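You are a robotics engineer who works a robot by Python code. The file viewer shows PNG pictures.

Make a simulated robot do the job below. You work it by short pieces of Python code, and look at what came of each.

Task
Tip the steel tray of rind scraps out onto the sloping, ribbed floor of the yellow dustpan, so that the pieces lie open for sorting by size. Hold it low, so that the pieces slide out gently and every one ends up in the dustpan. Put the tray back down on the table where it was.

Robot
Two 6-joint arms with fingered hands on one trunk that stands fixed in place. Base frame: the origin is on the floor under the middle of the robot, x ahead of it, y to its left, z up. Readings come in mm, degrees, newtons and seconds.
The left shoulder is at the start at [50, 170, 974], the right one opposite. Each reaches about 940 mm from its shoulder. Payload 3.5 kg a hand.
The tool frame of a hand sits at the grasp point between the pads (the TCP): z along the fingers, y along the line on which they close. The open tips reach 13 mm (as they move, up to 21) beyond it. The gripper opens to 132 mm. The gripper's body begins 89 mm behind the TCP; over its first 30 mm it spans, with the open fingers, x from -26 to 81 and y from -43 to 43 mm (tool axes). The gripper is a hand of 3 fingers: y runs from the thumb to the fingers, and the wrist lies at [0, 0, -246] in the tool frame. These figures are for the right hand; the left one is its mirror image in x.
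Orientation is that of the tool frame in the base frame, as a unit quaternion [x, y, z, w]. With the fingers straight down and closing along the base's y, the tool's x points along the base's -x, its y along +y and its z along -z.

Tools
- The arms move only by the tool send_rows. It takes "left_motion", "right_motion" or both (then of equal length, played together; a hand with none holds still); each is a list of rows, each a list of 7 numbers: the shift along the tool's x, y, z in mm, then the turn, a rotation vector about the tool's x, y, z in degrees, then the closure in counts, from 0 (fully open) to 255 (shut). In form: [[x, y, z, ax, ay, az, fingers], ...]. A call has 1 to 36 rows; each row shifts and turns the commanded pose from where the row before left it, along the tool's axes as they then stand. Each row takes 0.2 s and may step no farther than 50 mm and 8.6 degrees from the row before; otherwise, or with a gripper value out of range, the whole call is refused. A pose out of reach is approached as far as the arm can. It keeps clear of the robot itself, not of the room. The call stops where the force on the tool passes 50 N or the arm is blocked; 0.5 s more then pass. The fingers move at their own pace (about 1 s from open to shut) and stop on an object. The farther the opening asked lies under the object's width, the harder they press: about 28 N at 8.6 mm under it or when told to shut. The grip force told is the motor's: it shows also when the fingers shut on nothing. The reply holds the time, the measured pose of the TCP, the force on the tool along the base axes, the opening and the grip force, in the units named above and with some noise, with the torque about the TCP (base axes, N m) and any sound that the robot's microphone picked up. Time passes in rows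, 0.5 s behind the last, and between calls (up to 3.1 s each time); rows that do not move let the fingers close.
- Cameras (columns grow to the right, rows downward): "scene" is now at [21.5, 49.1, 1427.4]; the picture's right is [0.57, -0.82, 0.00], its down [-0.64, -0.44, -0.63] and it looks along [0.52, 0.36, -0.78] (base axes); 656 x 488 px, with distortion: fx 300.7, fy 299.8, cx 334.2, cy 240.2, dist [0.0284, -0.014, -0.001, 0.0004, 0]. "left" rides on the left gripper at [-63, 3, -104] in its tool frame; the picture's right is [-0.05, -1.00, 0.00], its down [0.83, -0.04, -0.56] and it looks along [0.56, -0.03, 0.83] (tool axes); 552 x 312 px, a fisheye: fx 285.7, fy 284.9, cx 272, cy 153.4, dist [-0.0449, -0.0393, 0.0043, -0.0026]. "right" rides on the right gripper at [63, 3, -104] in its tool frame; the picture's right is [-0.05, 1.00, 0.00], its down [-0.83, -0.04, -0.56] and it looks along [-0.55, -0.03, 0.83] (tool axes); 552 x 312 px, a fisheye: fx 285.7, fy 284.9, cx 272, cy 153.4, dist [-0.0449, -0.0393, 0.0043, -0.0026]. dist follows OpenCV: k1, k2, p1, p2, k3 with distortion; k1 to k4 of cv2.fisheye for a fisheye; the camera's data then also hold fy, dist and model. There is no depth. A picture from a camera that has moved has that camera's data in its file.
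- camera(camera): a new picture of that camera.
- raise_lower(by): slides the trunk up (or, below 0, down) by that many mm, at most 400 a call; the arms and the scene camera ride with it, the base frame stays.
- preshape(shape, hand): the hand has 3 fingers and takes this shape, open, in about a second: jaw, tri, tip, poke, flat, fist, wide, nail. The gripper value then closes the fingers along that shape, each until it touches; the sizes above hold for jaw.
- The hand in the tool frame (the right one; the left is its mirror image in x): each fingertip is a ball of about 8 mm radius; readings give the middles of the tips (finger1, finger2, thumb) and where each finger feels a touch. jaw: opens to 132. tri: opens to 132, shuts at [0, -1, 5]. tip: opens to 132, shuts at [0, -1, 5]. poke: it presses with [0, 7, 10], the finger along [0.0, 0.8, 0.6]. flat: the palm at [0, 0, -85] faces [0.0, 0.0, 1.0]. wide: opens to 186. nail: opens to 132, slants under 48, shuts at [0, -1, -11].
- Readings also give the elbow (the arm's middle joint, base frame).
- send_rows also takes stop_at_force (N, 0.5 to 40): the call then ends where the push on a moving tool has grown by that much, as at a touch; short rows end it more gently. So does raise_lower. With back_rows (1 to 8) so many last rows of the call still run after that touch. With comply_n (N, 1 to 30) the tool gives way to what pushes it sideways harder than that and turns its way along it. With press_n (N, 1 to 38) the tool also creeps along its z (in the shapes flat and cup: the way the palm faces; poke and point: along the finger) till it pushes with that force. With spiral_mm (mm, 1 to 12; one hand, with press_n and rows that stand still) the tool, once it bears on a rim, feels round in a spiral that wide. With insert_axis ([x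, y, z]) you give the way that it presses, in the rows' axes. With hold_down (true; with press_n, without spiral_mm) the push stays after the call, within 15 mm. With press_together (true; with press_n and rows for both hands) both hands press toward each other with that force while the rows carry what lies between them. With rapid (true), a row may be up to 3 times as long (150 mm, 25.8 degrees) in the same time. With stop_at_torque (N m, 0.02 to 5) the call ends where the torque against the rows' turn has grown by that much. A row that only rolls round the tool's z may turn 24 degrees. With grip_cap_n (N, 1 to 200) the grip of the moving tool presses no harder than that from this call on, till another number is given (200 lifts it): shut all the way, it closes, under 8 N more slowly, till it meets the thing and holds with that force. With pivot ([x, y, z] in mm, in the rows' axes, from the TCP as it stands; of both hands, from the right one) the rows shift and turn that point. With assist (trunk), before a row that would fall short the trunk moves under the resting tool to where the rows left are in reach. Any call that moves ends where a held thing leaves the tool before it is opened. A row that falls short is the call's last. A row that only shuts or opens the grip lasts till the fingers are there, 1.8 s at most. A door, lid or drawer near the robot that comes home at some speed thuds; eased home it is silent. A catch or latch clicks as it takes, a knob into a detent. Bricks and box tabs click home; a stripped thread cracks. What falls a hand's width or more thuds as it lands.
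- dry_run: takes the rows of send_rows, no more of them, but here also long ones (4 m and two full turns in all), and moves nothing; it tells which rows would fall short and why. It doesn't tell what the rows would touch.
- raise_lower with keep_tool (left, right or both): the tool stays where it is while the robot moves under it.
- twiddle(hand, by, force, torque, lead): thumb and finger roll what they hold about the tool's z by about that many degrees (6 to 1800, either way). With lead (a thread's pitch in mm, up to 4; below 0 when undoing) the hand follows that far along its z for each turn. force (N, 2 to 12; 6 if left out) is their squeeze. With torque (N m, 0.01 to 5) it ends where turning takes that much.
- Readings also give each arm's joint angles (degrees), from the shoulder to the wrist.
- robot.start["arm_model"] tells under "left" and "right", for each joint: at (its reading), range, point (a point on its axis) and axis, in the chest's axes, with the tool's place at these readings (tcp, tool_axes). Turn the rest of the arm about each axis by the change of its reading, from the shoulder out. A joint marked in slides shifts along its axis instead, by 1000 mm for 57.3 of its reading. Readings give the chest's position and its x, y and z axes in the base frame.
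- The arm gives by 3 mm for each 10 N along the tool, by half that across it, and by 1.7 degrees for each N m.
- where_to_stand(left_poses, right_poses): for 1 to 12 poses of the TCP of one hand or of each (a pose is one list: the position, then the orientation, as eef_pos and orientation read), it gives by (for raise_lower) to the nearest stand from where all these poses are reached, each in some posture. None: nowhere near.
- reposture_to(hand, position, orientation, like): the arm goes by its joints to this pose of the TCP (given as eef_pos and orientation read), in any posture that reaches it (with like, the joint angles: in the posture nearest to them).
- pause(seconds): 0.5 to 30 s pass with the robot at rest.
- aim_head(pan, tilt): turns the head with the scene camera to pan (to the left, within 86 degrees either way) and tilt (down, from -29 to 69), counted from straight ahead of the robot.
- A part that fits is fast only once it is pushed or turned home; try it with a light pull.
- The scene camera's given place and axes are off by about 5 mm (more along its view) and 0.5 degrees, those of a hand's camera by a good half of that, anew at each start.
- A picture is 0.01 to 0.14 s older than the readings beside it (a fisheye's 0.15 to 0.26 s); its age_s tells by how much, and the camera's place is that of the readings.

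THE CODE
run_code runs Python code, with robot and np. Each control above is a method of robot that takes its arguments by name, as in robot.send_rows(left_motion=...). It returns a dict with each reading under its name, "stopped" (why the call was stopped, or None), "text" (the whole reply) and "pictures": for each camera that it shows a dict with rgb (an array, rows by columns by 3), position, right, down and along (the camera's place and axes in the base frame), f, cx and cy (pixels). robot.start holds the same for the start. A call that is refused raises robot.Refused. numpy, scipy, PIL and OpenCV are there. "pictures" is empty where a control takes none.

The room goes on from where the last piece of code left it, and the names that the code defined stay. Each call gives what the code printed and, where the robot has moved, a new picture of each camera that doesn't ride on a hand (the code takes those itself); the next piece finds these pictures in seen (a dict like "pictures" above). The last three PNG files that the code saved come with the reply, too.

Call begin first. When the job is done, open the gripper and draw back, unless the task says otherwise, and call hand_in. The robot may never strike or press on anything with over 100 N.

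Request:
begin()

```text
The code runs in /workdir/runs/start0.
t: 0.0
left_eef_pos: [560.4, 171.4, 868.7]
left_orientation: [0.0, 1.0, 0.0, 0.0]
left_force: [0.6, -0.3, 0.9]
left_torque: [-0.01, -0.02, 0.02]
left_gripper_width: 132.2
left_grasp_force: 0.0
left_shape: jaw
left_fingertips: [[-12.2, 73.8, 5.0], [11.8, 74.1, 4.9], [0.1, -75.3, 3.4]]
left_joint angles: [-0.4, 105.3, 0.0, 6.4, -0.1, -105.4, 90.3]
left_elbow: [468.6, 170.7, 1090.1]
right_eef_pos: [439.6, -169.2, 892.6]
right_orientation: [0.0, 1.0, 0.0, 0.0]
right_force: [-0.1, 0.9, -0.3]
right_torque: [0.01, -0.01, 0.02]
right_gripper_width: 131.8
right_grasp_force: 0.2
right_shape: jaw
right_fingertips: [[11.9, 73.9, 5.4], [-12.6, 73.7, 4.7], [-0.8, -74.6, 4.5]]
right_joint angles: [0.5, 112.7, 0.0, 0.3, 0.1, -112.9, -90.4]
right_elbow: [349.9, -169.3, 1097.8]
trunk travel left (down, up): [-459.0, 251.0]
chest position: [-1.8, 4.4, 973.9]
chest axes: [[1.0, 0.0012, 0.0025], [-0.0012, 1.0, -0.0027], [-0.0025, 0.0027, 1.0]]
head pan, tilt: [34.5, 50.9]
at 0 s; pictures: scene
```

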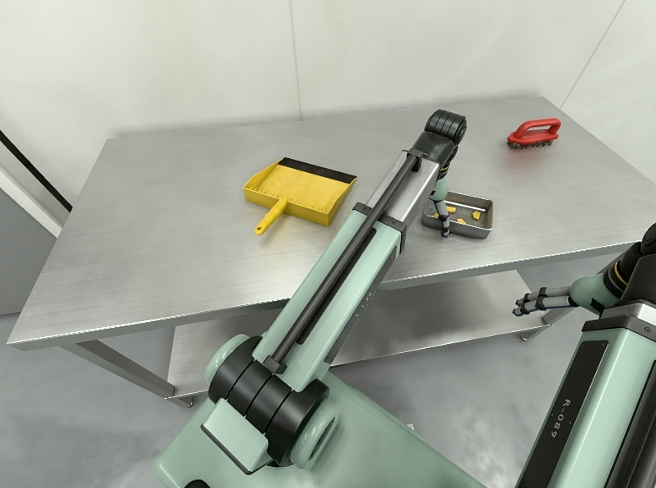

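```python
import numpy as np, cv2
from PIL import Image
print(robot.start.keys())
print(robot.start['arm_model'])
p=robot.start['pictures']['scene']
print({k:v for k,v in p.items() if k!='rgb'})
def save(p,name,scale=2,crop=None):
    im=Image.fromarray(p['rgb'])
    if crop: im=im.crop(crop)
    im=im.resize((int(im.width*scale),int(im.height*scale)),Image.LANCZOS); im.save(name)
save(p,'s.png',4,(220,90,580,270))
r=robot.camera(camera='left'); pl=r['pictures']['left']; save(pl,'l.png')
print({k:v for k,v in pl.items() if k!='rgb'})
r=robot.camera(camera='right'); pr=r['pictures']['right']; save(pr,'r.png')
print(r['text'])
```

```text
dict_keys(['stopped', 'text', 't', 'left_eef_pos', 'left_orientation', 'left_force', 'left_torque', 'left_gripper_width', 'left_grasp_force', 'left_shape', 'left_fingertips', 'left_joint angles', 'left_elbow', 'right_eef_pos', 'right_orientation', 'right_force', 'right_torque', 'right_gripper_width', 'right_grasp_force', 'right_shape', 'right_fingertips', 'right_joint angles', 'right_elbow', 'trunk travel left (down, up)', 'chest position', 'chest axes', 'head pan, tilt', 'pictures', 'arm_model'])
{'left': {'at': [-0.37, 105.27, 0.0, 6.4, -0.1, -105.36, 90.27], 'range': [[-107.0, 107.0], [38.0, 138.0], [0.0, 0.0], [0.0, 16.0], [-164.0, 164.0], [-115.0, 115.0], [-172.0, 172.0]], 'point': [[52.1, 167.8, -129.5], [52.5, 167.4, 0.5], [342.1, 165.3, 78.8], [469.1, 164.4, 113.1], [469.1, 164.4, 113.1], [565.7, 163.7, 139.2], [565.4, 164.0, 74.2]], 'axis': [[0.0025, -0.0027, 1.0], [-0.0065, -1.0, -0.0026], [0.0, 0.0, 0.0], [0.9653, -0.0069, 0.2609], [-0.9653, 0.0069, -0.2609], [-0.006, -1.0, -0.0043], [0.004, -0.0043, 1.0]], 'slides': [False, False, False, True, False, False, False], 'tcp': [564.7, 164.8, -107.1], 'tool_axes': [[-1.0, 0.0012, 0.004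], [0.0012, 1.0, 0.0043], [-0.004, 0.0043, -1.0]]}, 'right': {'at': [0.47, 112.71, 0.0, 0.3, 0.1, -112.85, -90.36], 'range': [[-107.0, 107.0], [38.0, 138.0], [0.0, 0.0], [0.0, 16.0], [-164.0, 164.0], [-115.0, 115.0], [-172.0, 172.0]], 'point': [[52.1, -172.2, -130.4], [52.4, -172.6, -0.4], [329.5, -175.2, 114.7], [352.8, -175.4, 124.4], [352.8, -175.4, 124.4], [445.1, -176.2, 162.7], [444.8, -175.9, 97.7]], 'axis': [[-0.0025, 0.0027, -1.0], [-0.0082, -1.0, -0.0026], [0.0, 0.0, 0.0], [0.9234, -0.0085, 0.3837], [0.9234, -0.0085, 0.3837], [-0.0075, -1.0, -0.0043], [-0.0051, 0.0043, -1.0]], 'slides': [False, False, False, True, False, False, False], 'tcp': [443.9, -175.2, -83.6], 'tool_axes': [[-1.0, 0.0012, 0.0051], [0.0012, 1.0, 0.0043], [-0.0051, 0.0043, -1.0]]}}
{'position': array([  21.5,   49.1, 1427.4]), 'right': array([ 0.5677, -0.8232,  0.0036]), 'down': array([-0.6371, -0.4421, -0.6314]), 'along': array([ 0.5214,  0.3562, -0.7755]), 'f': 300.7, 'cx': 334.2, 'cy': 240.2, 'fy': 299.8, 'dist': array([ 0.0284, -0.014 , -0.001 ,  0.0004,  0.    ]), 'model': 'radial', 'age_s': 0.031}
{'position': array([624.1, 173.6, 972.7]), 'right': array([ 5.190e-02, -9.987e-01,  3.000e-04]), 'down': array([-0.8312, -0.043 ,  0.5544]), 'along': array([-0.5536, -0.029 , -0.8323]), 'f': 285.7, 'cx': 272.0, 'cy': 153.4, 'fy': 284.9, 'dist': array([-0.0449, -0.0393,  0.0043, -0.0026]), 'model': 'fisheye', 'age_s': 0.227}
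taken
at 0 s; pictures: s.png, l.png, r.png
```

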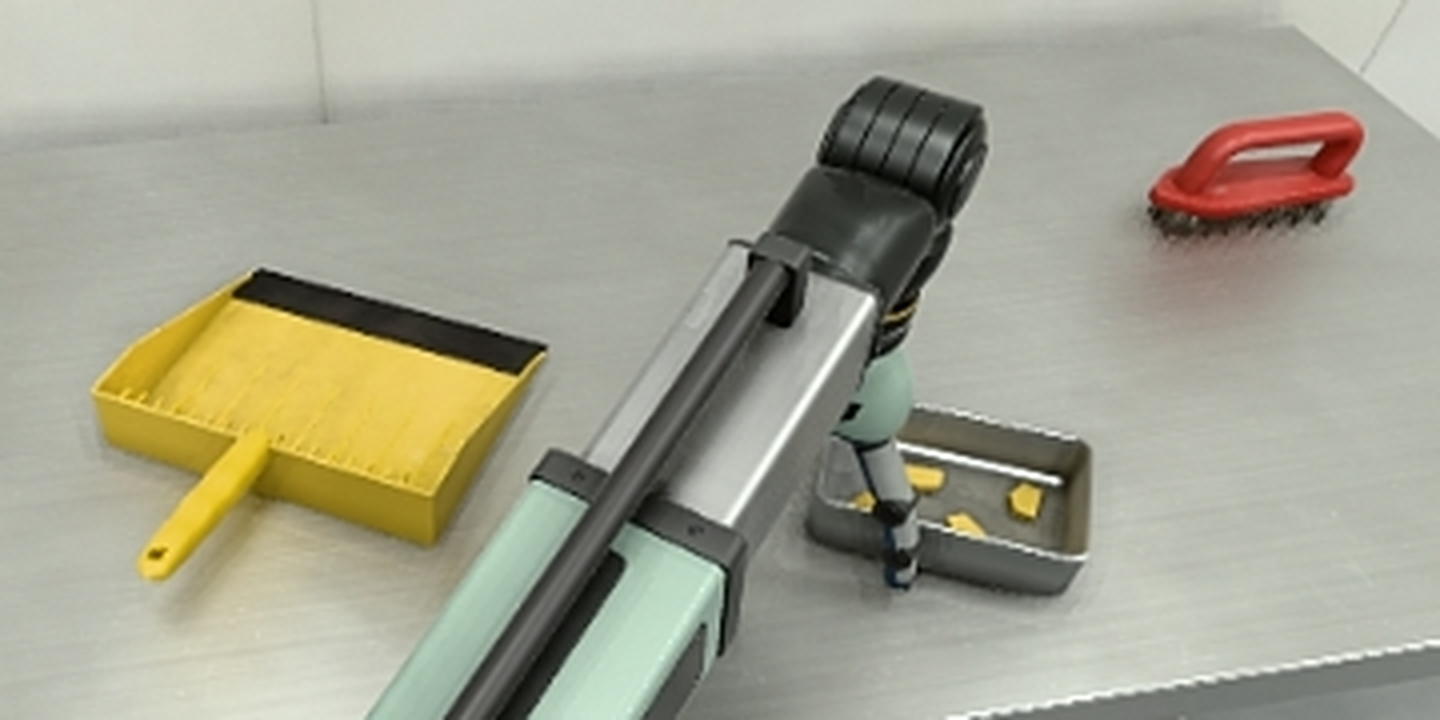

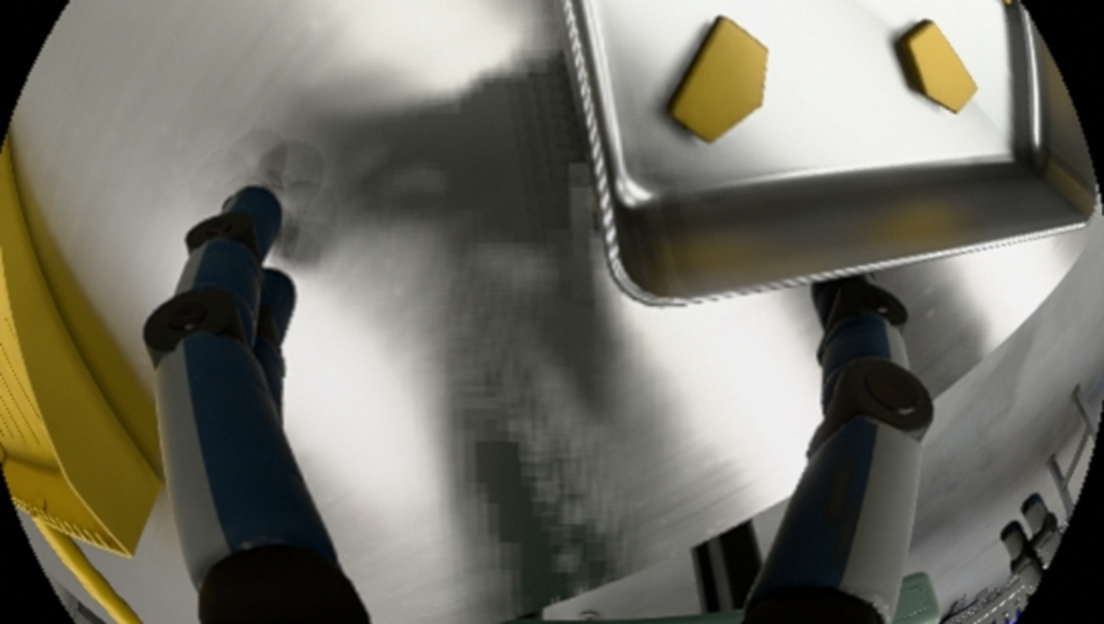

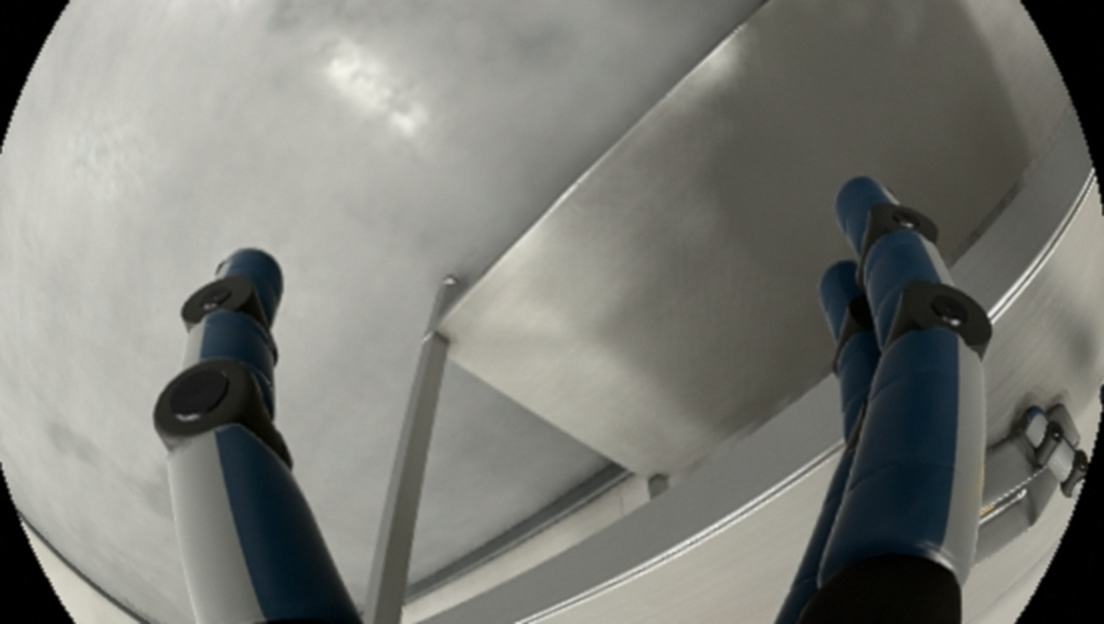

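```python
from scipy.spatial.transform import Rotation as Rot
np.set_printoptions(precision=1,suppress=True,linewidth=150)
def ray(p,uv):
    K=np.array([[p['f'],0,p['cx']],[0,p['fy'],p['cy']],[0,0,1.]])
    u=np.array(uv,float).reshape(-1,1,2)
    if p['model']=='fisheye':
        x=(u[:,0,0]-p['cx'])/p['f']; y=(u[:,0,1]-p['cy'])/p['fy']
        td=np.hypot(x,y); t=td.copy(); k=p['dist']
        for i in range(30):
            f=t*(1+k[0]*t**2+k[1]*t**4+k[2]*t**6+k[3]*t**8)-td
            df=1+3*k[0]*t**2+5*k[1]*t**4+7*k[2]*t**6+9*k[3]*t**8
            t=t-f/df
        s=np.sin(t)/np.maximum(td,1e-9)
        d=np.stack([x*s,y*s,np.cos(t)],1)
    else:
        n=cv2.undistortPoints(u,K,p['dist']).reshape(-1,2)
        d=np.c_[n,np.ones(len(n))]
    M=np.array([p['right'],p['down'],p['along']])
    d=d@M; d/=np.linalg.norm(d,axis=1)[:,None]
    return d if np.ndim(uv)>1 else d[0]
def proj(p,X):
    X=np.atleast_2d(np.array(X,float)); M=np.array([p['right'],p['down'],p['along']])
    c=(X-p['position'])@M.T; k=p['dist']
    if p['model']=='fisheye':
        r=np.hypot(c[:,0],c[:,1]); t=np.arctan2(r,c[:,2])
        td=t*(1+k[0]*t**2+k[1]*t**4+k[2]*t**6+k[3]*t**8)
        x=c[:,0]/np.maximum(r,1e-9)*td; y=c[:,1]/np.maximum(r,1e-9)*td
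    else:
        a=c[:,0]/c[:,2]; b=c[:,1]/c[:,2]; r2=a*a+b*b; g=1+k[0]*r2+k[1]*r2**2+k[4]*r2**3
        x=a*g+2*k[2]*a*b+k[3]*(r2+2*a*a); y=b*g+k[2]*(r2+2*b*b)+2*k[3]*a*b
    return np.c_[x*p['f']+p['cx'],y*p['fy']+p['cy']]
def onz(p,uv,z):
    d=ray(p,uv); o=p['position']
    return o+d*((z-o[2])/d[...,2])[...,None] if np.ndim(uv)>1 else o+d*(z-o[2])/d[2]
def tri(*pairs):
    A=np.zeros((3,3));b=np.zeros(3);L=[]
    for p,uv in pairs:
        d=ray(p,uv);P=np.eye(3)-np.outer(d,d);A+=P;b+=P@p['position'];L.append((P,p['position']))
    X=np.linalg.solve(A,b)
    return X,[round(float(np.linalg.norm(P@(X-o))),1) for P,o in L]
ps0=robot.start['pictures']['scene']; pl0=pl
S=lambda x,y:(220+x/4-.375,90+y/4-.375)
Lh=lambda x,y:(x/2-.25,y/2-.25)
print('dustpan corner top',tri((ps0,S(433,495)),(pl0,Lh(132,555))))
print('dustpan corner bot',tri((ps0,S(432,546)),(pl0,Lh(163,485))))
print('piece',tri((ps0,S(965,525)),(pl0,Lh(940,65))))
print('piece',tri((ps0,S(865,500)),(pl0,Lh(720,78))))
print('tray corner',tri((ps0,S(1080,558)),(pl0,Lh(1092,220))))
for z in (830,840,850):
  print(z,onz(ps0,[(8,343),(108,139),(541,95),(640,243)],z))
print(proj(ps0,[560,96,865]),S(900,580))
```

```text
dustpan corner top (array([434.2, 347.4, 897.1]), [5.9, 5.9])
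dustpan corner bot (array([433.2, 347.6, 851.8]), [5.9, 5.9])
piece (array([626.3,  81.5, 868.9]), [3.8, 3.8])
piece (array([609.7, 139.9, 873.6]), [1.5, 1.5])
tray corner (array([609.7,  15.7, 893.4]), [4.8, 4.8])
830 [[-161.3  703.4  830. ]
 [ 349.1 1221.5  830. ]
 [1552.7   60.6  830. ]
 [ 853.  -313.7  830. ]]
840 [[-158.2  692.4  840. ]
 [ 343.6 1201.8  840. ]
 [1527.1   60.4  840. ]
 [ 839.1 -307.6  840. ]]
850 [[-155.1  681.5  850. ]
 [ 338.1 1182.2  850. ]
 [1501.5   60.2  850. ]
 [ 825.2 -301.5  850. ]]
[[443.3 236.6]] (444.625, 234.625)
at 0 s; pictures: none, as the robot has not moved
```

```python
print(onz(pl0,[Lh(565,0),Lh(610,270),Lh(660,303),Lh(850,270),Lh(1092,220)],897))
state={}
def upd(r):
    for k,v in r.items():
        if k not in('pictures',): state[k]=v
    return r
upd(robot.start)
def pose(h='left'):
    return np.array(state[h+'_eef_pos'],float),Rot.from_quat(state[h+'_orientation'])
def brief(r,h='left'):
    print('t',r.get('t'),'stopped',r['stopped'])
    for k in ('eef_pos','orientation','force','torque','gripper_width','grasp_force','joint angles'):
        print('  ',k,r.get(h+'_'+k))
    ex=[l for l in r['text'].split('\n') if not l.startswith(('left_','right_','t:','chest','trunk','head'))]
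    print('  ',ex)
r=upd(robot.send_rows(left_motion=[[2,0,-10,0,0,0,0]]*3+[[0,0,-20,0,0,0,0]]*7,stop_at_force=8))
print(r['text'])
pl1=robot.camera(camera='left')['pictures']['left']; save(pl1,'l.png')
```

```text
[[621.3 170.8 897. ]
 [581.2 161.3 897. ]
 [575.5 152.4 897. ]
 [584.2 118.9 897. ]
 [608.3  30.8 897. ]]
t: 5.2
left_eef_pos: [555.3, 170.5, 970.9]
left_orientation: [0.0, 1.0, 0.0, 0.005]
left_force: [0.5, -0.8, 0.2]
left_torque: [-0.01, 0.0, 0.0]
left_gripper_width: 132.2
left_grasp_force: 0.1
left_shape: jaw
left_fingertips: [[-12.2, 73.8, 5.0], [11.8, 74.1, 4.9], [0.1, -75.3, 3.4]]
left_joint angles: [-0.3, 115.5, 0.0, 8.1, -0.1, -115.1, 90.2]
left_elbow: [465.6, 170.0, 1174.4]
left hand out of reach, approached as far as the arm can: row 7 (row 7: joint 5 at its end (1 is at the shoulder); short by 10.0 mm and 0.0 degrees)
right_eef_pos: [439.1, -169.7, 892.2]
right_orientation: [0.0, 1.0, 0.0, 0.001]
right_force: [-0.2, 0.1, -0.6]
right_torque: [-0.01, -0.03, -0.02]
right_gripper_width: 131.8
right_grasp_force: 0.0
right_shape: jaw
right_fingertips: [[11.9, 73.9, 5.4], [-12.6, 73.7, 4.7], [-0.8, -74.6, 4.5]]
right_joint angles: [0.3, 112.7, 0.0, 0.3, 0.0, -112.7, -90.3]
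right_elbow: [348.5, -171.1, 1098.8]
left joints allow a turn about the tool's z of: [260.0, -80.0]
trunk travel left (down, up): [-459.0, 251.0]
chest position: [-2.4, 1.9, 974.9]
chest axes: [[1.0, 0.0, 0.0025], [0.0, 1.0, -0.0027], [-0.0025, 0.0027, 1.0]]
head pan, tilt: [34.5, 50.9]
at 5 s; pictures: scene, l.png
```

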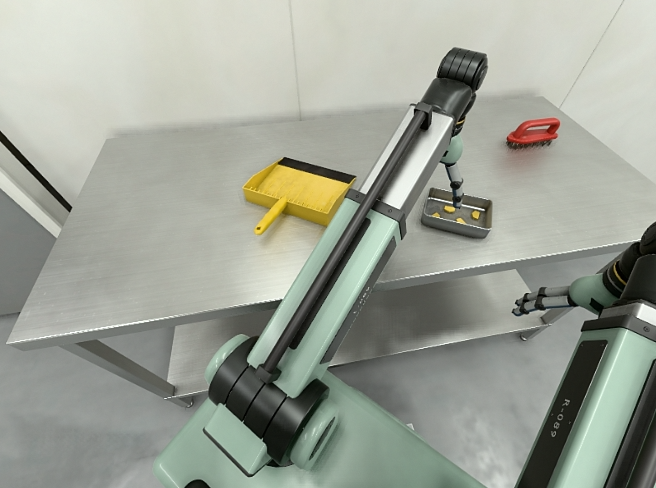

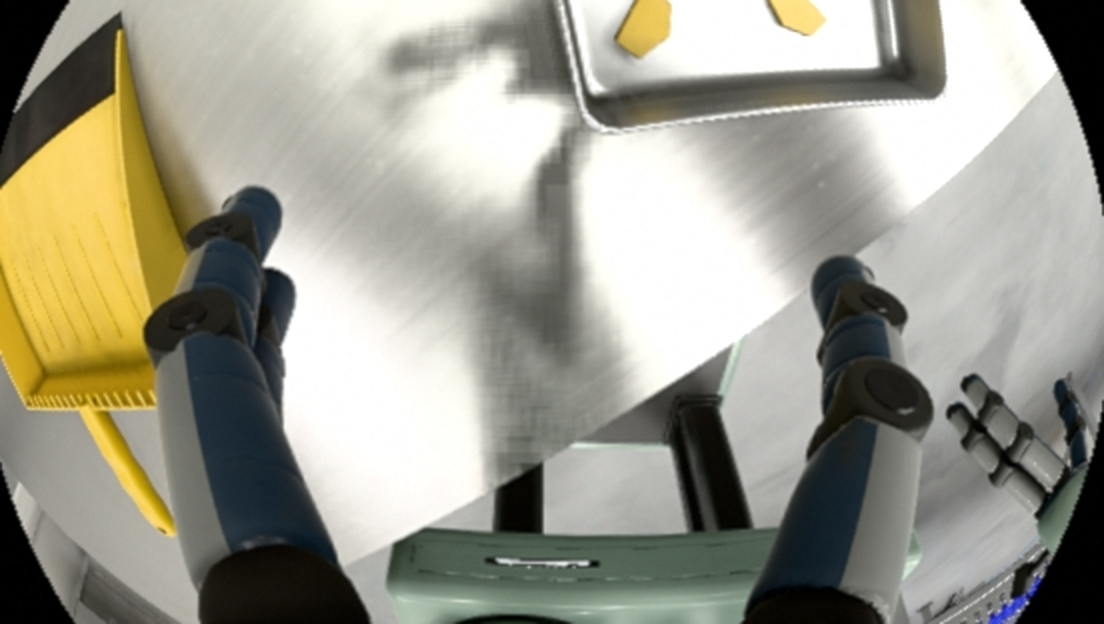

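```python
ps1=seen['scene']
r=upd(robot.raise_lower(by=150)); print(r['text'])
pl2=robot.camera(camera='left')['pictures']['left']; save(pl2,'l.png')
```

```text
t: 7.7
left_eef_pos: [554.4, 171.0, 1119.7]
left_orientation: [0.0, 1.0, 0.0, 0.005]
left_force: [-0.3, -0.9, -0.8]
left_torque: [-0.01, 0.06, -0.02]
left_gripper_width: 132.2
left_grasp_force: 0.1
left_shape: jaw
left_fingertips: [[-12.2, 73.8, 5.0], [11.8, 74.1, 4.9], [0.1, -75.3, 3.4]]
left_joint angles: [-0.3, 115.4, 0.0, 8.1, -0.1, -115.0, 90.3]
left_elbow: [466.8, 166.2, 1322.3]
right_eef_pos: [439.3, -168.3, 1043.5]
right_orientation: [0.0, 1.0, 0.0, 0.001]
right_force: [-0.2, -0.3, 0.4]
right_torque: [0.0, -0.02, -0.03]
right_gripper_width: 131.8
right_grasp_force: 0.0
right_shape: jaw
right_fingertips: [[11.9, 73.9, 5.4], [-12.6, 73.7, 4.7], [-0.8, -74.6, 4.5]]
right_joint angles: [0.3, 112.8, 0.0, 0.3, 0.0, -112.9, -90.3]
right_elbow: [352.2, -171.7, 1248.4]
trunk travel left (down, up): [-609.0, 101.0]
chest position: [-2.8, 3.2, 1123.3]
chest axes: [[1.0, 0.0, 0.0025], [0.0, 1.0, -0.0027], [-0.0025, 0.0027, 1.0]]
head pan, tilt: [34.5, 50.9]
at 8 s; pictures: scene, l.png
```

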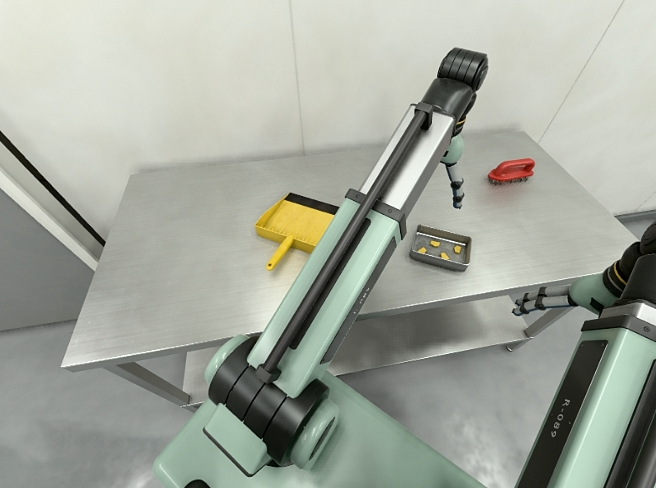

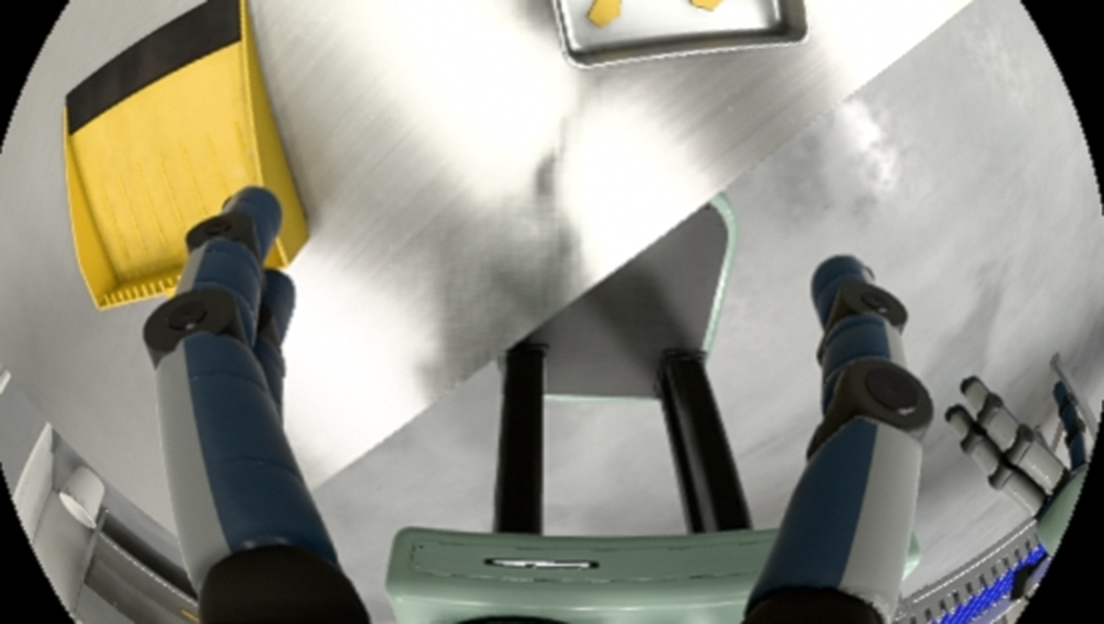

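```python
ps2=seen['scene']; save(ps2,'s.png',5,(240,170,500,290))
R0=Rot.from_quat([0,1,0,0])
def rows_between(poses,grip,h='left',step=30,astep=6,start=None):
    p,R=start if start is not None else cmd[h]
    rows=[]
    for (p1,R1) in poses:
        p1=np.array(p1,float)
        rv=(R.inv()*R1).as_rotvec()
        n=max(1,int(np.ceil(max(np.linalg.norm(p1-p)/step,np.degrees(np.linalg.norm(rv))/astep))))
        dp=(p1-p)/n
        for i in range(n):
            rows.append([float(v) for v in R.inv().apply(dp)]+[float(v) for v in np.degrees(rv/n)]+[grip])
            R=R*Rot.from_rotvec(rv/n)
        p=p1;R=R1
    return rows
def go(poses,grip,h='left',step=30,astep=6,quiet=False,**kw):
    rows=rows_between(poses,grip,h,step,astep,start=pose(h))
    r=None
    for i in range(0,len(rows),36):
        r=upd(robot.send_rows(**{h+'_motion':rows[i:i+36]},**kw))
        if r['stopped'] or 'out of reach' in r['text']: break
    if not quiet: brief(r,h)
    return r
def dry(poses,grip=0,h='left',start=None):
    rows=rows_between(poses,grip,h,1e4,1e4,start=pose(h))
    r=robot.dry_run(**{h+'_motion':rows}); print(r['text']); return r
def cam(h='left',name=None,scale=2):
    p=robot.camera(camera=h)['pictures'][h]
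    if name: save(p,name,scale)
    return p
Ry=lambda a:Rot.from_euler('y',a,degrees=True)
Rz=lambda a:Rot.from_euler('z',a,degrees=True)
Rx=lambda a:Rot.from_euler('x',a,degrees=True)
Rl=Ry(-34)*R0
print(Rl.as_matrix())
dry([([650,105,1000],Rl)])
```

```text
[[-0.8  0.   0.6]
 [ 0.   1.   0. ]
 [-0.6  0.  -0.8]]
every row is in reach
left fingertips at the last pose, as now bent (base frame): [[665.0, 178.0, 1002.0], [645.0, 178.0, 989.0], [654.0, 29.0, 996.0]]
at 8 s; pictures: scene, s.png
```

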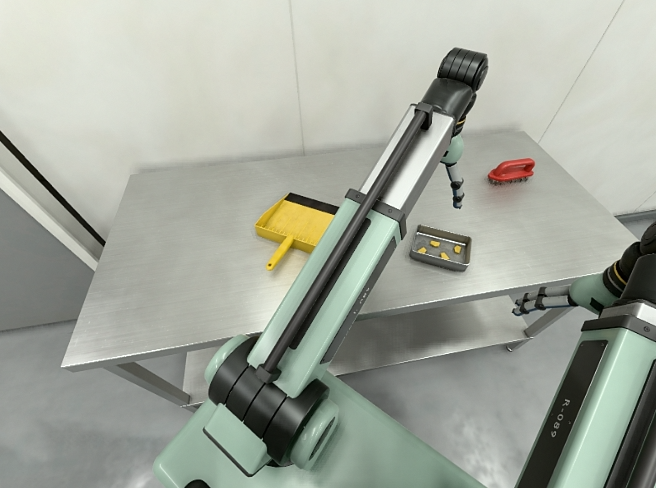

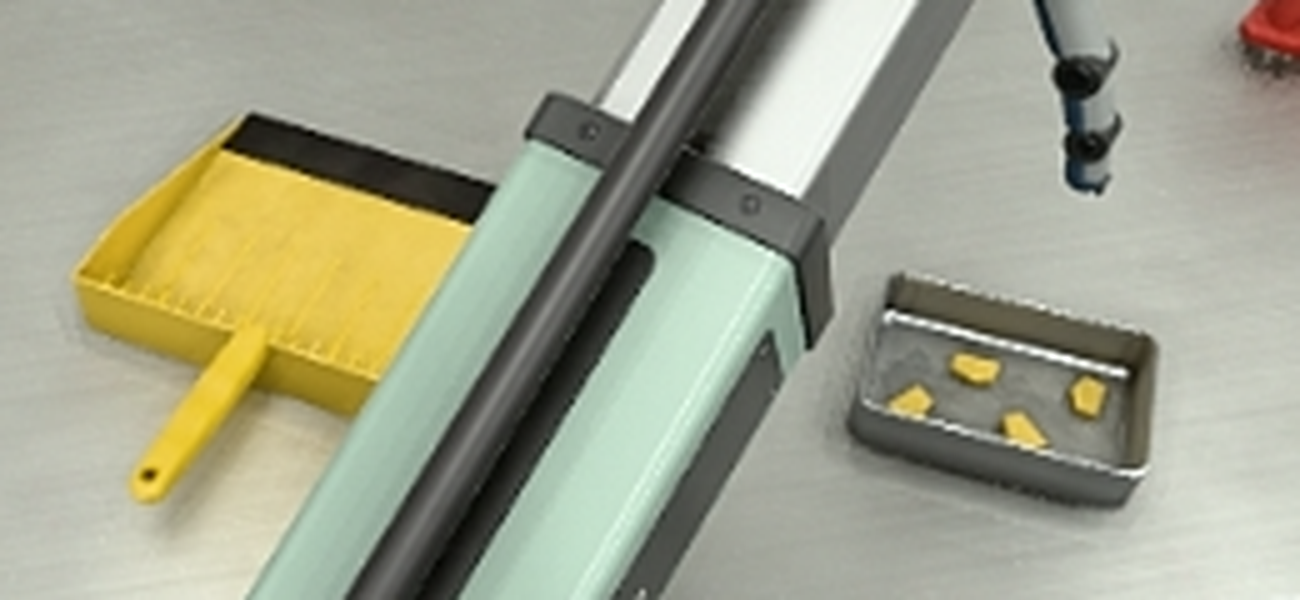

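```python
go([([640,105,980],Rl)],0)
pa=cam('left','a.png')
go([([640,260,980],Rl)],0)
pb=cam('left','b.png')
go([([560,460,980],Rz(15)*Rl)],0)
pc=cam('left','c.png')
```

```text
t 9.5 stopped None
   eef_pos [642.8, 104.4, 978.5]
   orientation [0.0, 0.957, 0.0, 0.29]
   force [0.5, 0.0, 0.6]
   torque [0.03, 0.01, 0.0]
   gripper_width 132.2
   grasp_force 0.0
   joint angles [-8.7, 97.3, 0.0, 2.8, -5.6, -64.2, 99.7]
   ["left joints allow a turn about the tool's z of: [270.0, -70.0]"]
t 11.2 stopped None
   eef_pos [639.1, 259.8, 982.6]
   orientation [0.0, 0.956, 0.0, 0.294]
   force [0.1, -0.2, -0.4]
   torque [0.03, -0.01, -0.01]
   gripper_width 132.2
   grasp_force 0.0
   joint angles [10.8, 97.7, 0.0, 2.7, 6.6, -64.3, 78.0]
   ["left joints allow a turn about the tool's z of: [250.0, -90.0]"]
t 13.4 stopped None
   eef_pos [558.0, 458.3, 979.9]
   orientation [-0.124, 0.948, 0.037, 0.291]
   force [-0.5, -0.2, 0.3]
   torque [0.01, 0.0, -0.02]
   gripper_width 132.2
   grasp_force 0.0
   joint angles [33.5, 97.7, 0.0, 2.1, 11.5, -65.3, 69.5]
   ["left joints allow a turn about the tool's z of: [240.0, -100.0]"]
at 13 s; pictures: scene, a.png, b.png, c.png
```

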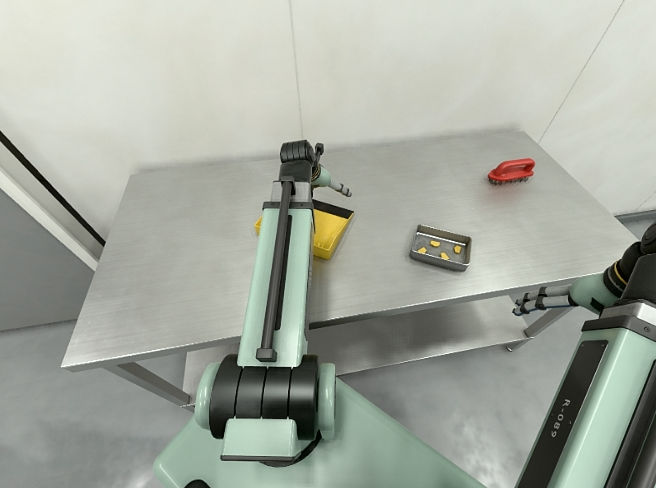

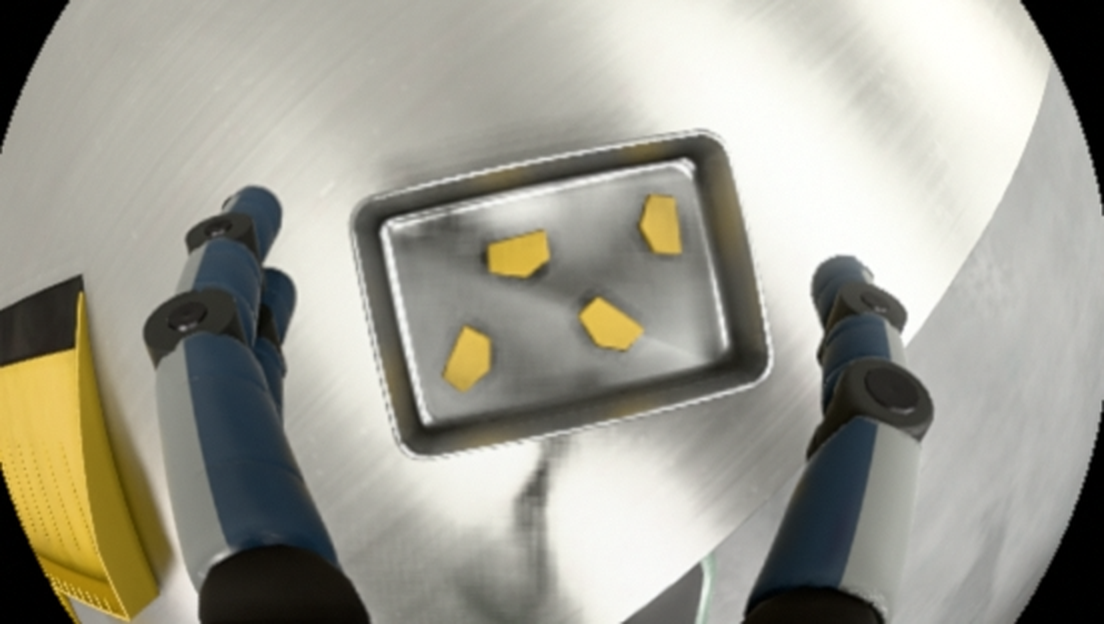

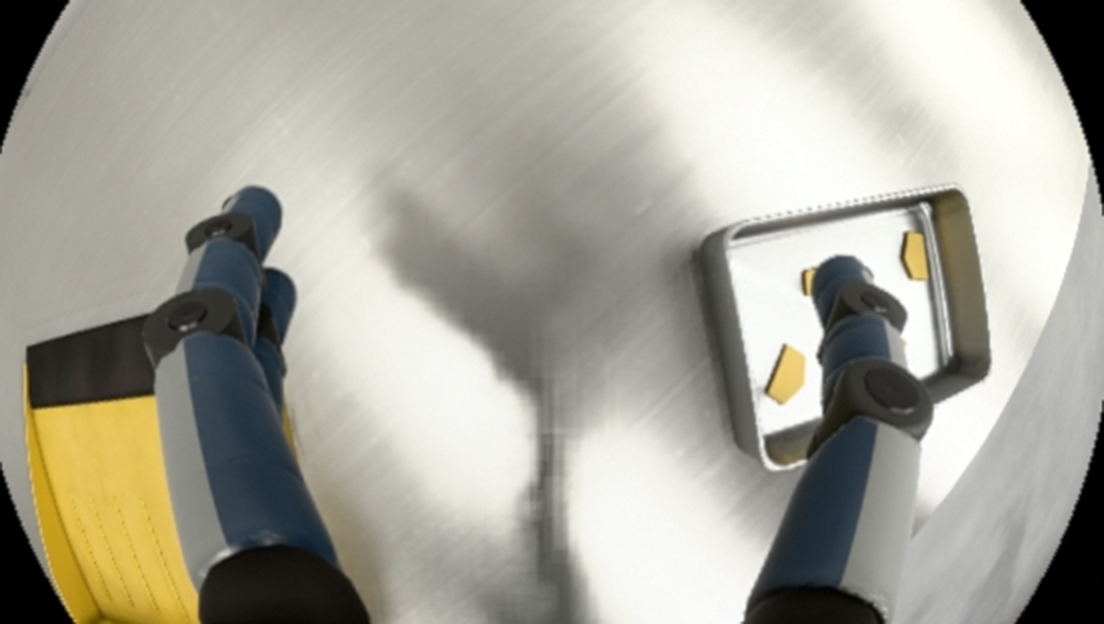

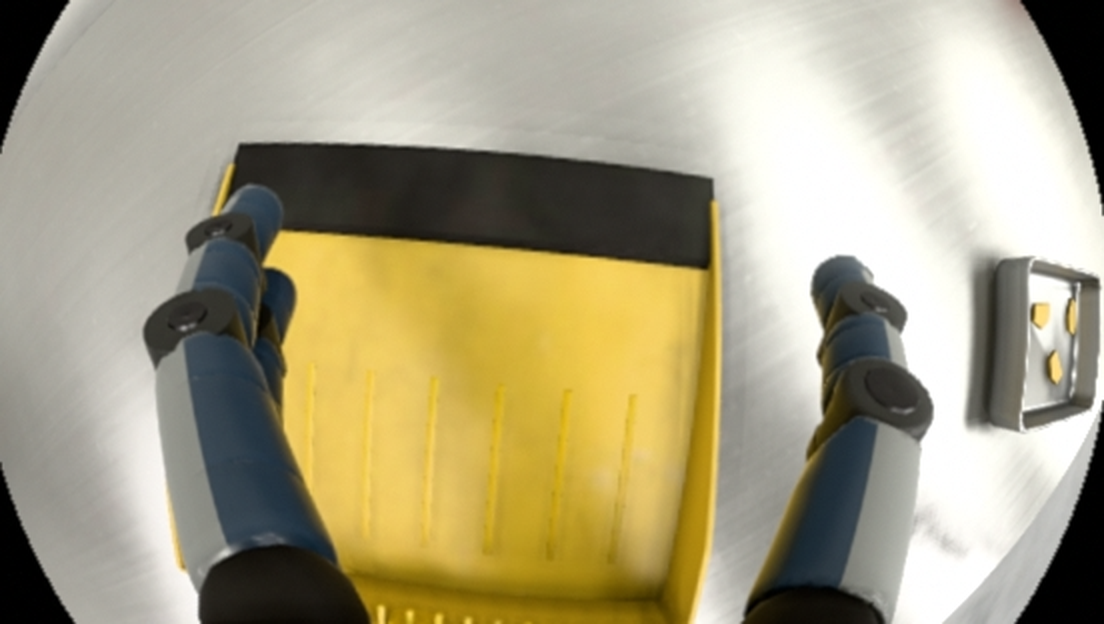

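```python
ps3=seen['scene']
go([([490,440,1000],Rz(15)*Rl)],0)
pd=cam('left','d.png')
print('piece1',tri((pa,Lh(468,358)),(pb,Lh(786,374)),(pl0,Lh(720,78))))
print('piece4',tri((pa,Lh(661,225)),(pb,Lh(914,256))))
print('piece3',tri((pa,Lh(611,323)),(pl0,Lh(940,65)),(pc,Lh(1072,317))))
print('piece2',tri((pa,Lh(518,255)),(pc,Lh(1040,315))))
print('rim NL',tri((pa,Lh(408,455)),(pb,Lh(768,467)),(pl0,Lh(630,295)),(pl1,Lh(592,127)),(pc,Lh(1022,429))))
print('rim FL',tri((pa,Lh(357,207)),(pb,Lh(724,230)),(pc,Lh(1030,258))))
print('rim FR',tri((pa,Lh(717,135)),(pb,Lh(961,186))))
print('rim NR',tri((pa,Lh(768,376)),(pb,Lh(988,372)),(pl1,Lh(944,92))))
print('lip R',tri((pa,Lh(82,275)),(pc,Lh(713,179)),(pl1,Lh(121,12))))
print('lip L',tri((pb,Lh(27,347)),(pc,Lh(239,144)),(pl2,Lh(66,96))))
print('lip inner R',tri((pa,Lh(76,347)),(pc,Lh(709,268)),(pl1,Lh(115,95))))
```

```text
t 14.3 stopped None
   eef_pos [521.3, 448.9, 990.7]
   orientation [-0.123, 0.949, 0.038, 0.288]
   force [-0.9, -0.8, 0.0]
   torque [0.01, 0.01, 0.0]
   gripper_width 132.2
   grasp_force 0.1
   joint angles [35.1, 99.8, 0.0, 0.3, 11.7, -68.2, 68.4]
   ['left hand out of reach, approached as far as the arm can: row 2 (row 2: joint 3 at its end (1 is at the shoulder); short by 8.0 mm and 0.0 degrees)', "left joints allow a turn about the tool's z of: [240.0, -100.0]"]
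piece1 (array([608.3, 132.5, 844.8]), [4.8, 1.5, 3.4])
piece4 (array([675.3,  47.5, 845.7]), [2.5, 2.5])
piece3 (array([639.2,  81.8, 870.9]), [11.3, 15.6, 22.5])
piece2 (array([657.9, 111.3, 845.6]), [2.5, 2.5])
rim NL (array([569.9, 154.1, 881. ]), [6.1, 1.4, 2.6, 2.5, 0.7])
rim FL (array([672.3, 179.2, 877.2]), [2.8, 2.9, 1.4])
rim FR (array([712.2,  30.7, 877.8]), [1.6, 1.6])
rim NR (array([610.1,   3.3, 877.1]), [2.8, 1.5, 2.2])
lip R (array([640.3, 393.2, 839.2]), [4.6, 1.1, 4.2])
lip L (array([587.9, 630.9, 841.6]), [1.5, 1.2, 2.6])
lip inner R (array([594.6, 387.2, 851.1]), [6.0, 0.7, 5.6])
at 14 s; pictures: scene, d.png
```

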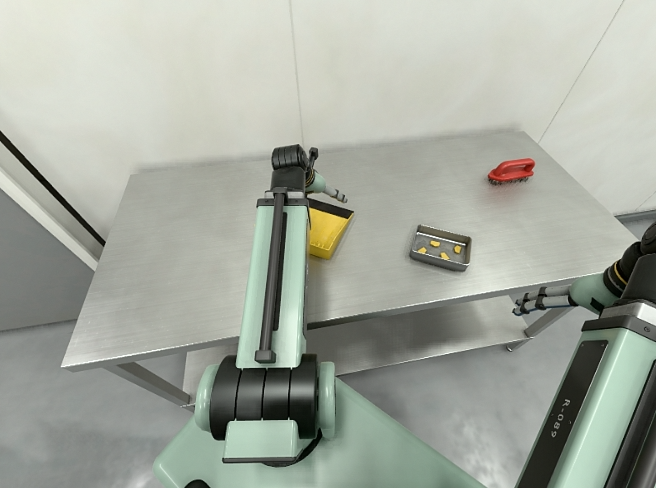

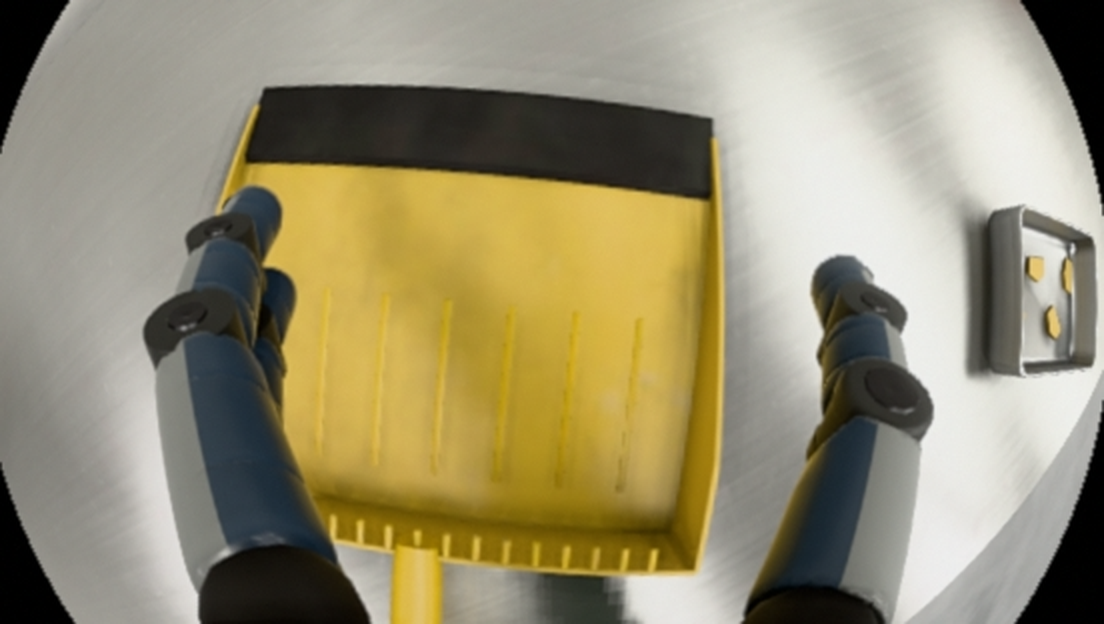

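```python
print('back R top',tri((pd,Lh(697,573)),(pa,Lh(127,620)),(pl0,Lh(132,555)),(pl2,Lh(284,268))))
print('back R bottom',tri((pa,Lh(160,588)),(pl0,Lh(163,485)),(pl2,Lh(309,233))))
print('back L top',tri((pl1,Lh(27,408)),(pl2,Lh(100,308))),tri((pl2,Lh(100,308)),(ps2,(240+76/5-.4,170+273/5-.4))))
print('back L floor',tri((pl1,Lh(47,374)),(pl2,Lh(118,284)),(pb,Lh(97,617))))
print('back R floor',tri((pd,Lh(672,531)),(pc,Lh(662,602))))
print('lip inner L',tri((pd,Lh(246,162)),(pb,Lh(34,408)),(pl2,Lh(71,134))))
print('lip inner R',tri((pd,Lh(710,198)),(pa,Lh(76,347)),(pc,Lh(709,268)),(pl1,Lh(115,95)),(pl2,Lh(240,40))))
print('side wall knee R',tri((pd,Lh(718,470)),(pa,Lh(92,513)),(pc,Lh(710,545))))
save(pb,'b.png',6,(0,150,150,312));save(pl2,'c.png',6,(20,0,180,170));save(pl1,'a.png',5,(0,0,130,280))
```

```text
back R top (array([428.1, 348. , 890.4]), [3.3, 8.2, 1.1, 5.5])
back R bottom (array([433.9, 344.8, 843.7]), [10.3, 5.2, 5.8])
back L top (array([379.6, 581.3, 894.3]), [1.0, 1.0]) (array([384. , 579.4, 904.1]), [6.9, 6.9])
back L floor (array([371.8, 599. , 841.8]), [1.4, 1.6, 2.9])
back R floor (array([427.2, 347.7, 842.6]), [1.6, 1.6])
lip inner L (array([545. , 618.5, 846.7]), [0.7, 1.4, 1.6])
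lip inner R (array([593.3, 386.3, 853.2]), [2.9, 7.7, 1.1, 4.0, 3.6])
side wall knee R (array([485. , 356.6, 881.3]), [13.1, 20.1, 7.3])
at 14 s; pictures: b.png, c.png, a.png
```

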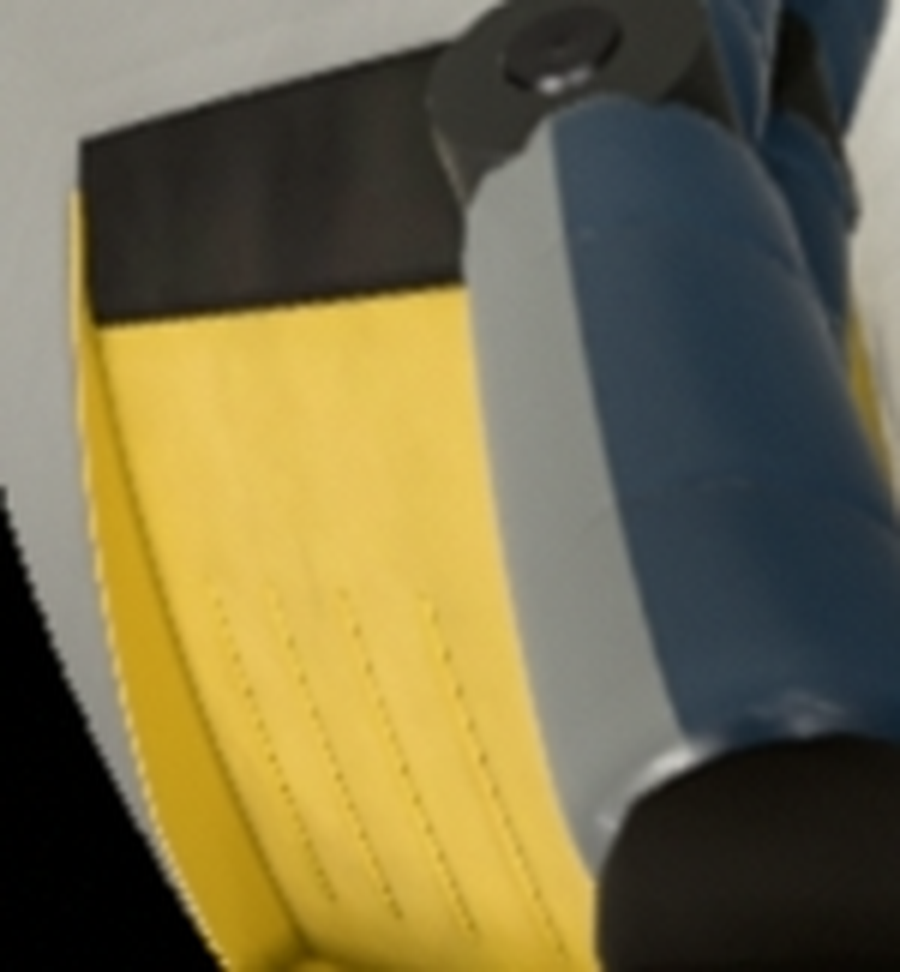

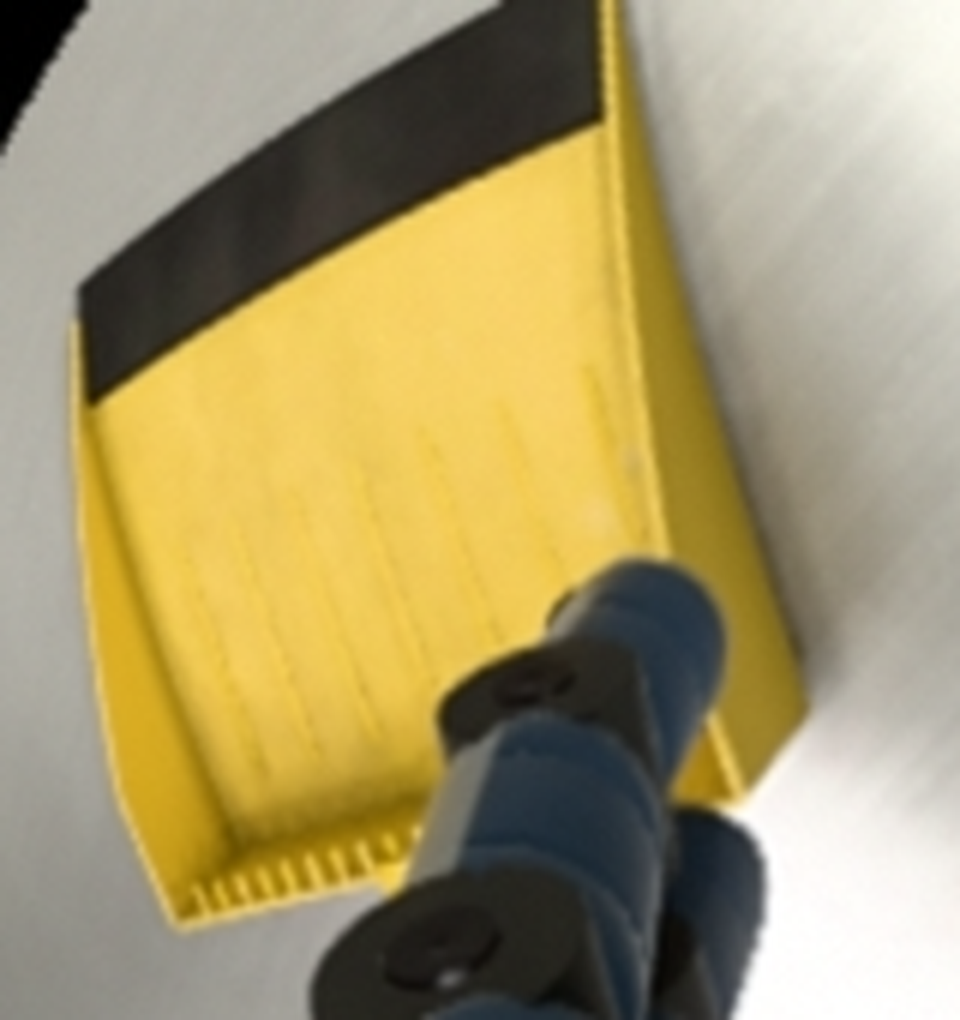

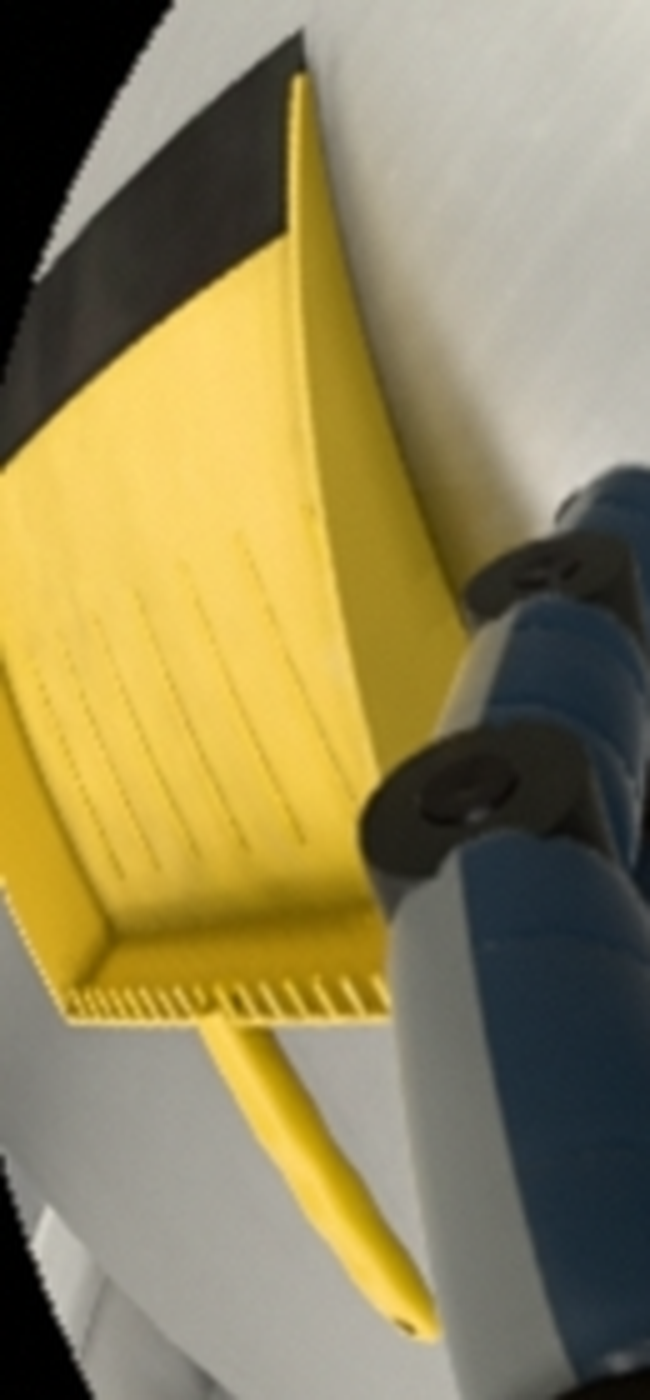

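```python
tc=dict(pd); tc.update(position=np.array([-63,3,-104.]),right=np.array([-0.05,-1.0,0]),down=np.array([.83,-.04,-.56]),along=np.array([.56,-.03,.83]))
def onx(uv,x):
    d=ray(tc,uv);o=tc['position'];return o+d*(x-o[0])/d[0]
print('tips proj',proj(tc,[[-12,74,5],[12,74,5],[0,-75,4]])*2)
print('f dist joint',onx(Lh(217,230),-22),'mid',onx(Lh(185,316),-23),'base',onx(Lh(285,600),-23))
print('t dist joint',onx(Lh(877,302),-10),'mid',onx(Lh(892,390),-11),'base',onx(Lh(820,620),-11))
# orientation for the grasp: closing axis along the tray's short axis
def Rg(a,yaw=14.6): return Rz(yaw)*Rx(-a)*Rz(-90)*R0
print(Rg(50).as_matrix().round(2))
dry([([600,300,1010],Rg(0)),([620,200,1000],Rg(50))])
```

```text
tips proj [[232.  215.6]
 [250.9 300.4]
 [842.9 286.6]]
f dist joint [-22.   60.2 -22.5] mid [-23.   50.2 -50.5] base [-23.   21.3 -87.2]
t dist joint [-10.  -69.3 -18.3] mid [-11.  -56.4 -46.9] base [-11.  -28.8 -84. ]
[[-0.2  1.   0.2]
 [ 0.6  0.2 -0.7]
 [-0.8 -0.  -0.6]]
every row is in reach
left fingertips at the last pose, as now bent (base frame): [[696.0, 209.0, 1007.0], [692.0, 224.0, 988.0], [550.0, 179.0, 998.0]]
at 14 s; pictures: scene
```

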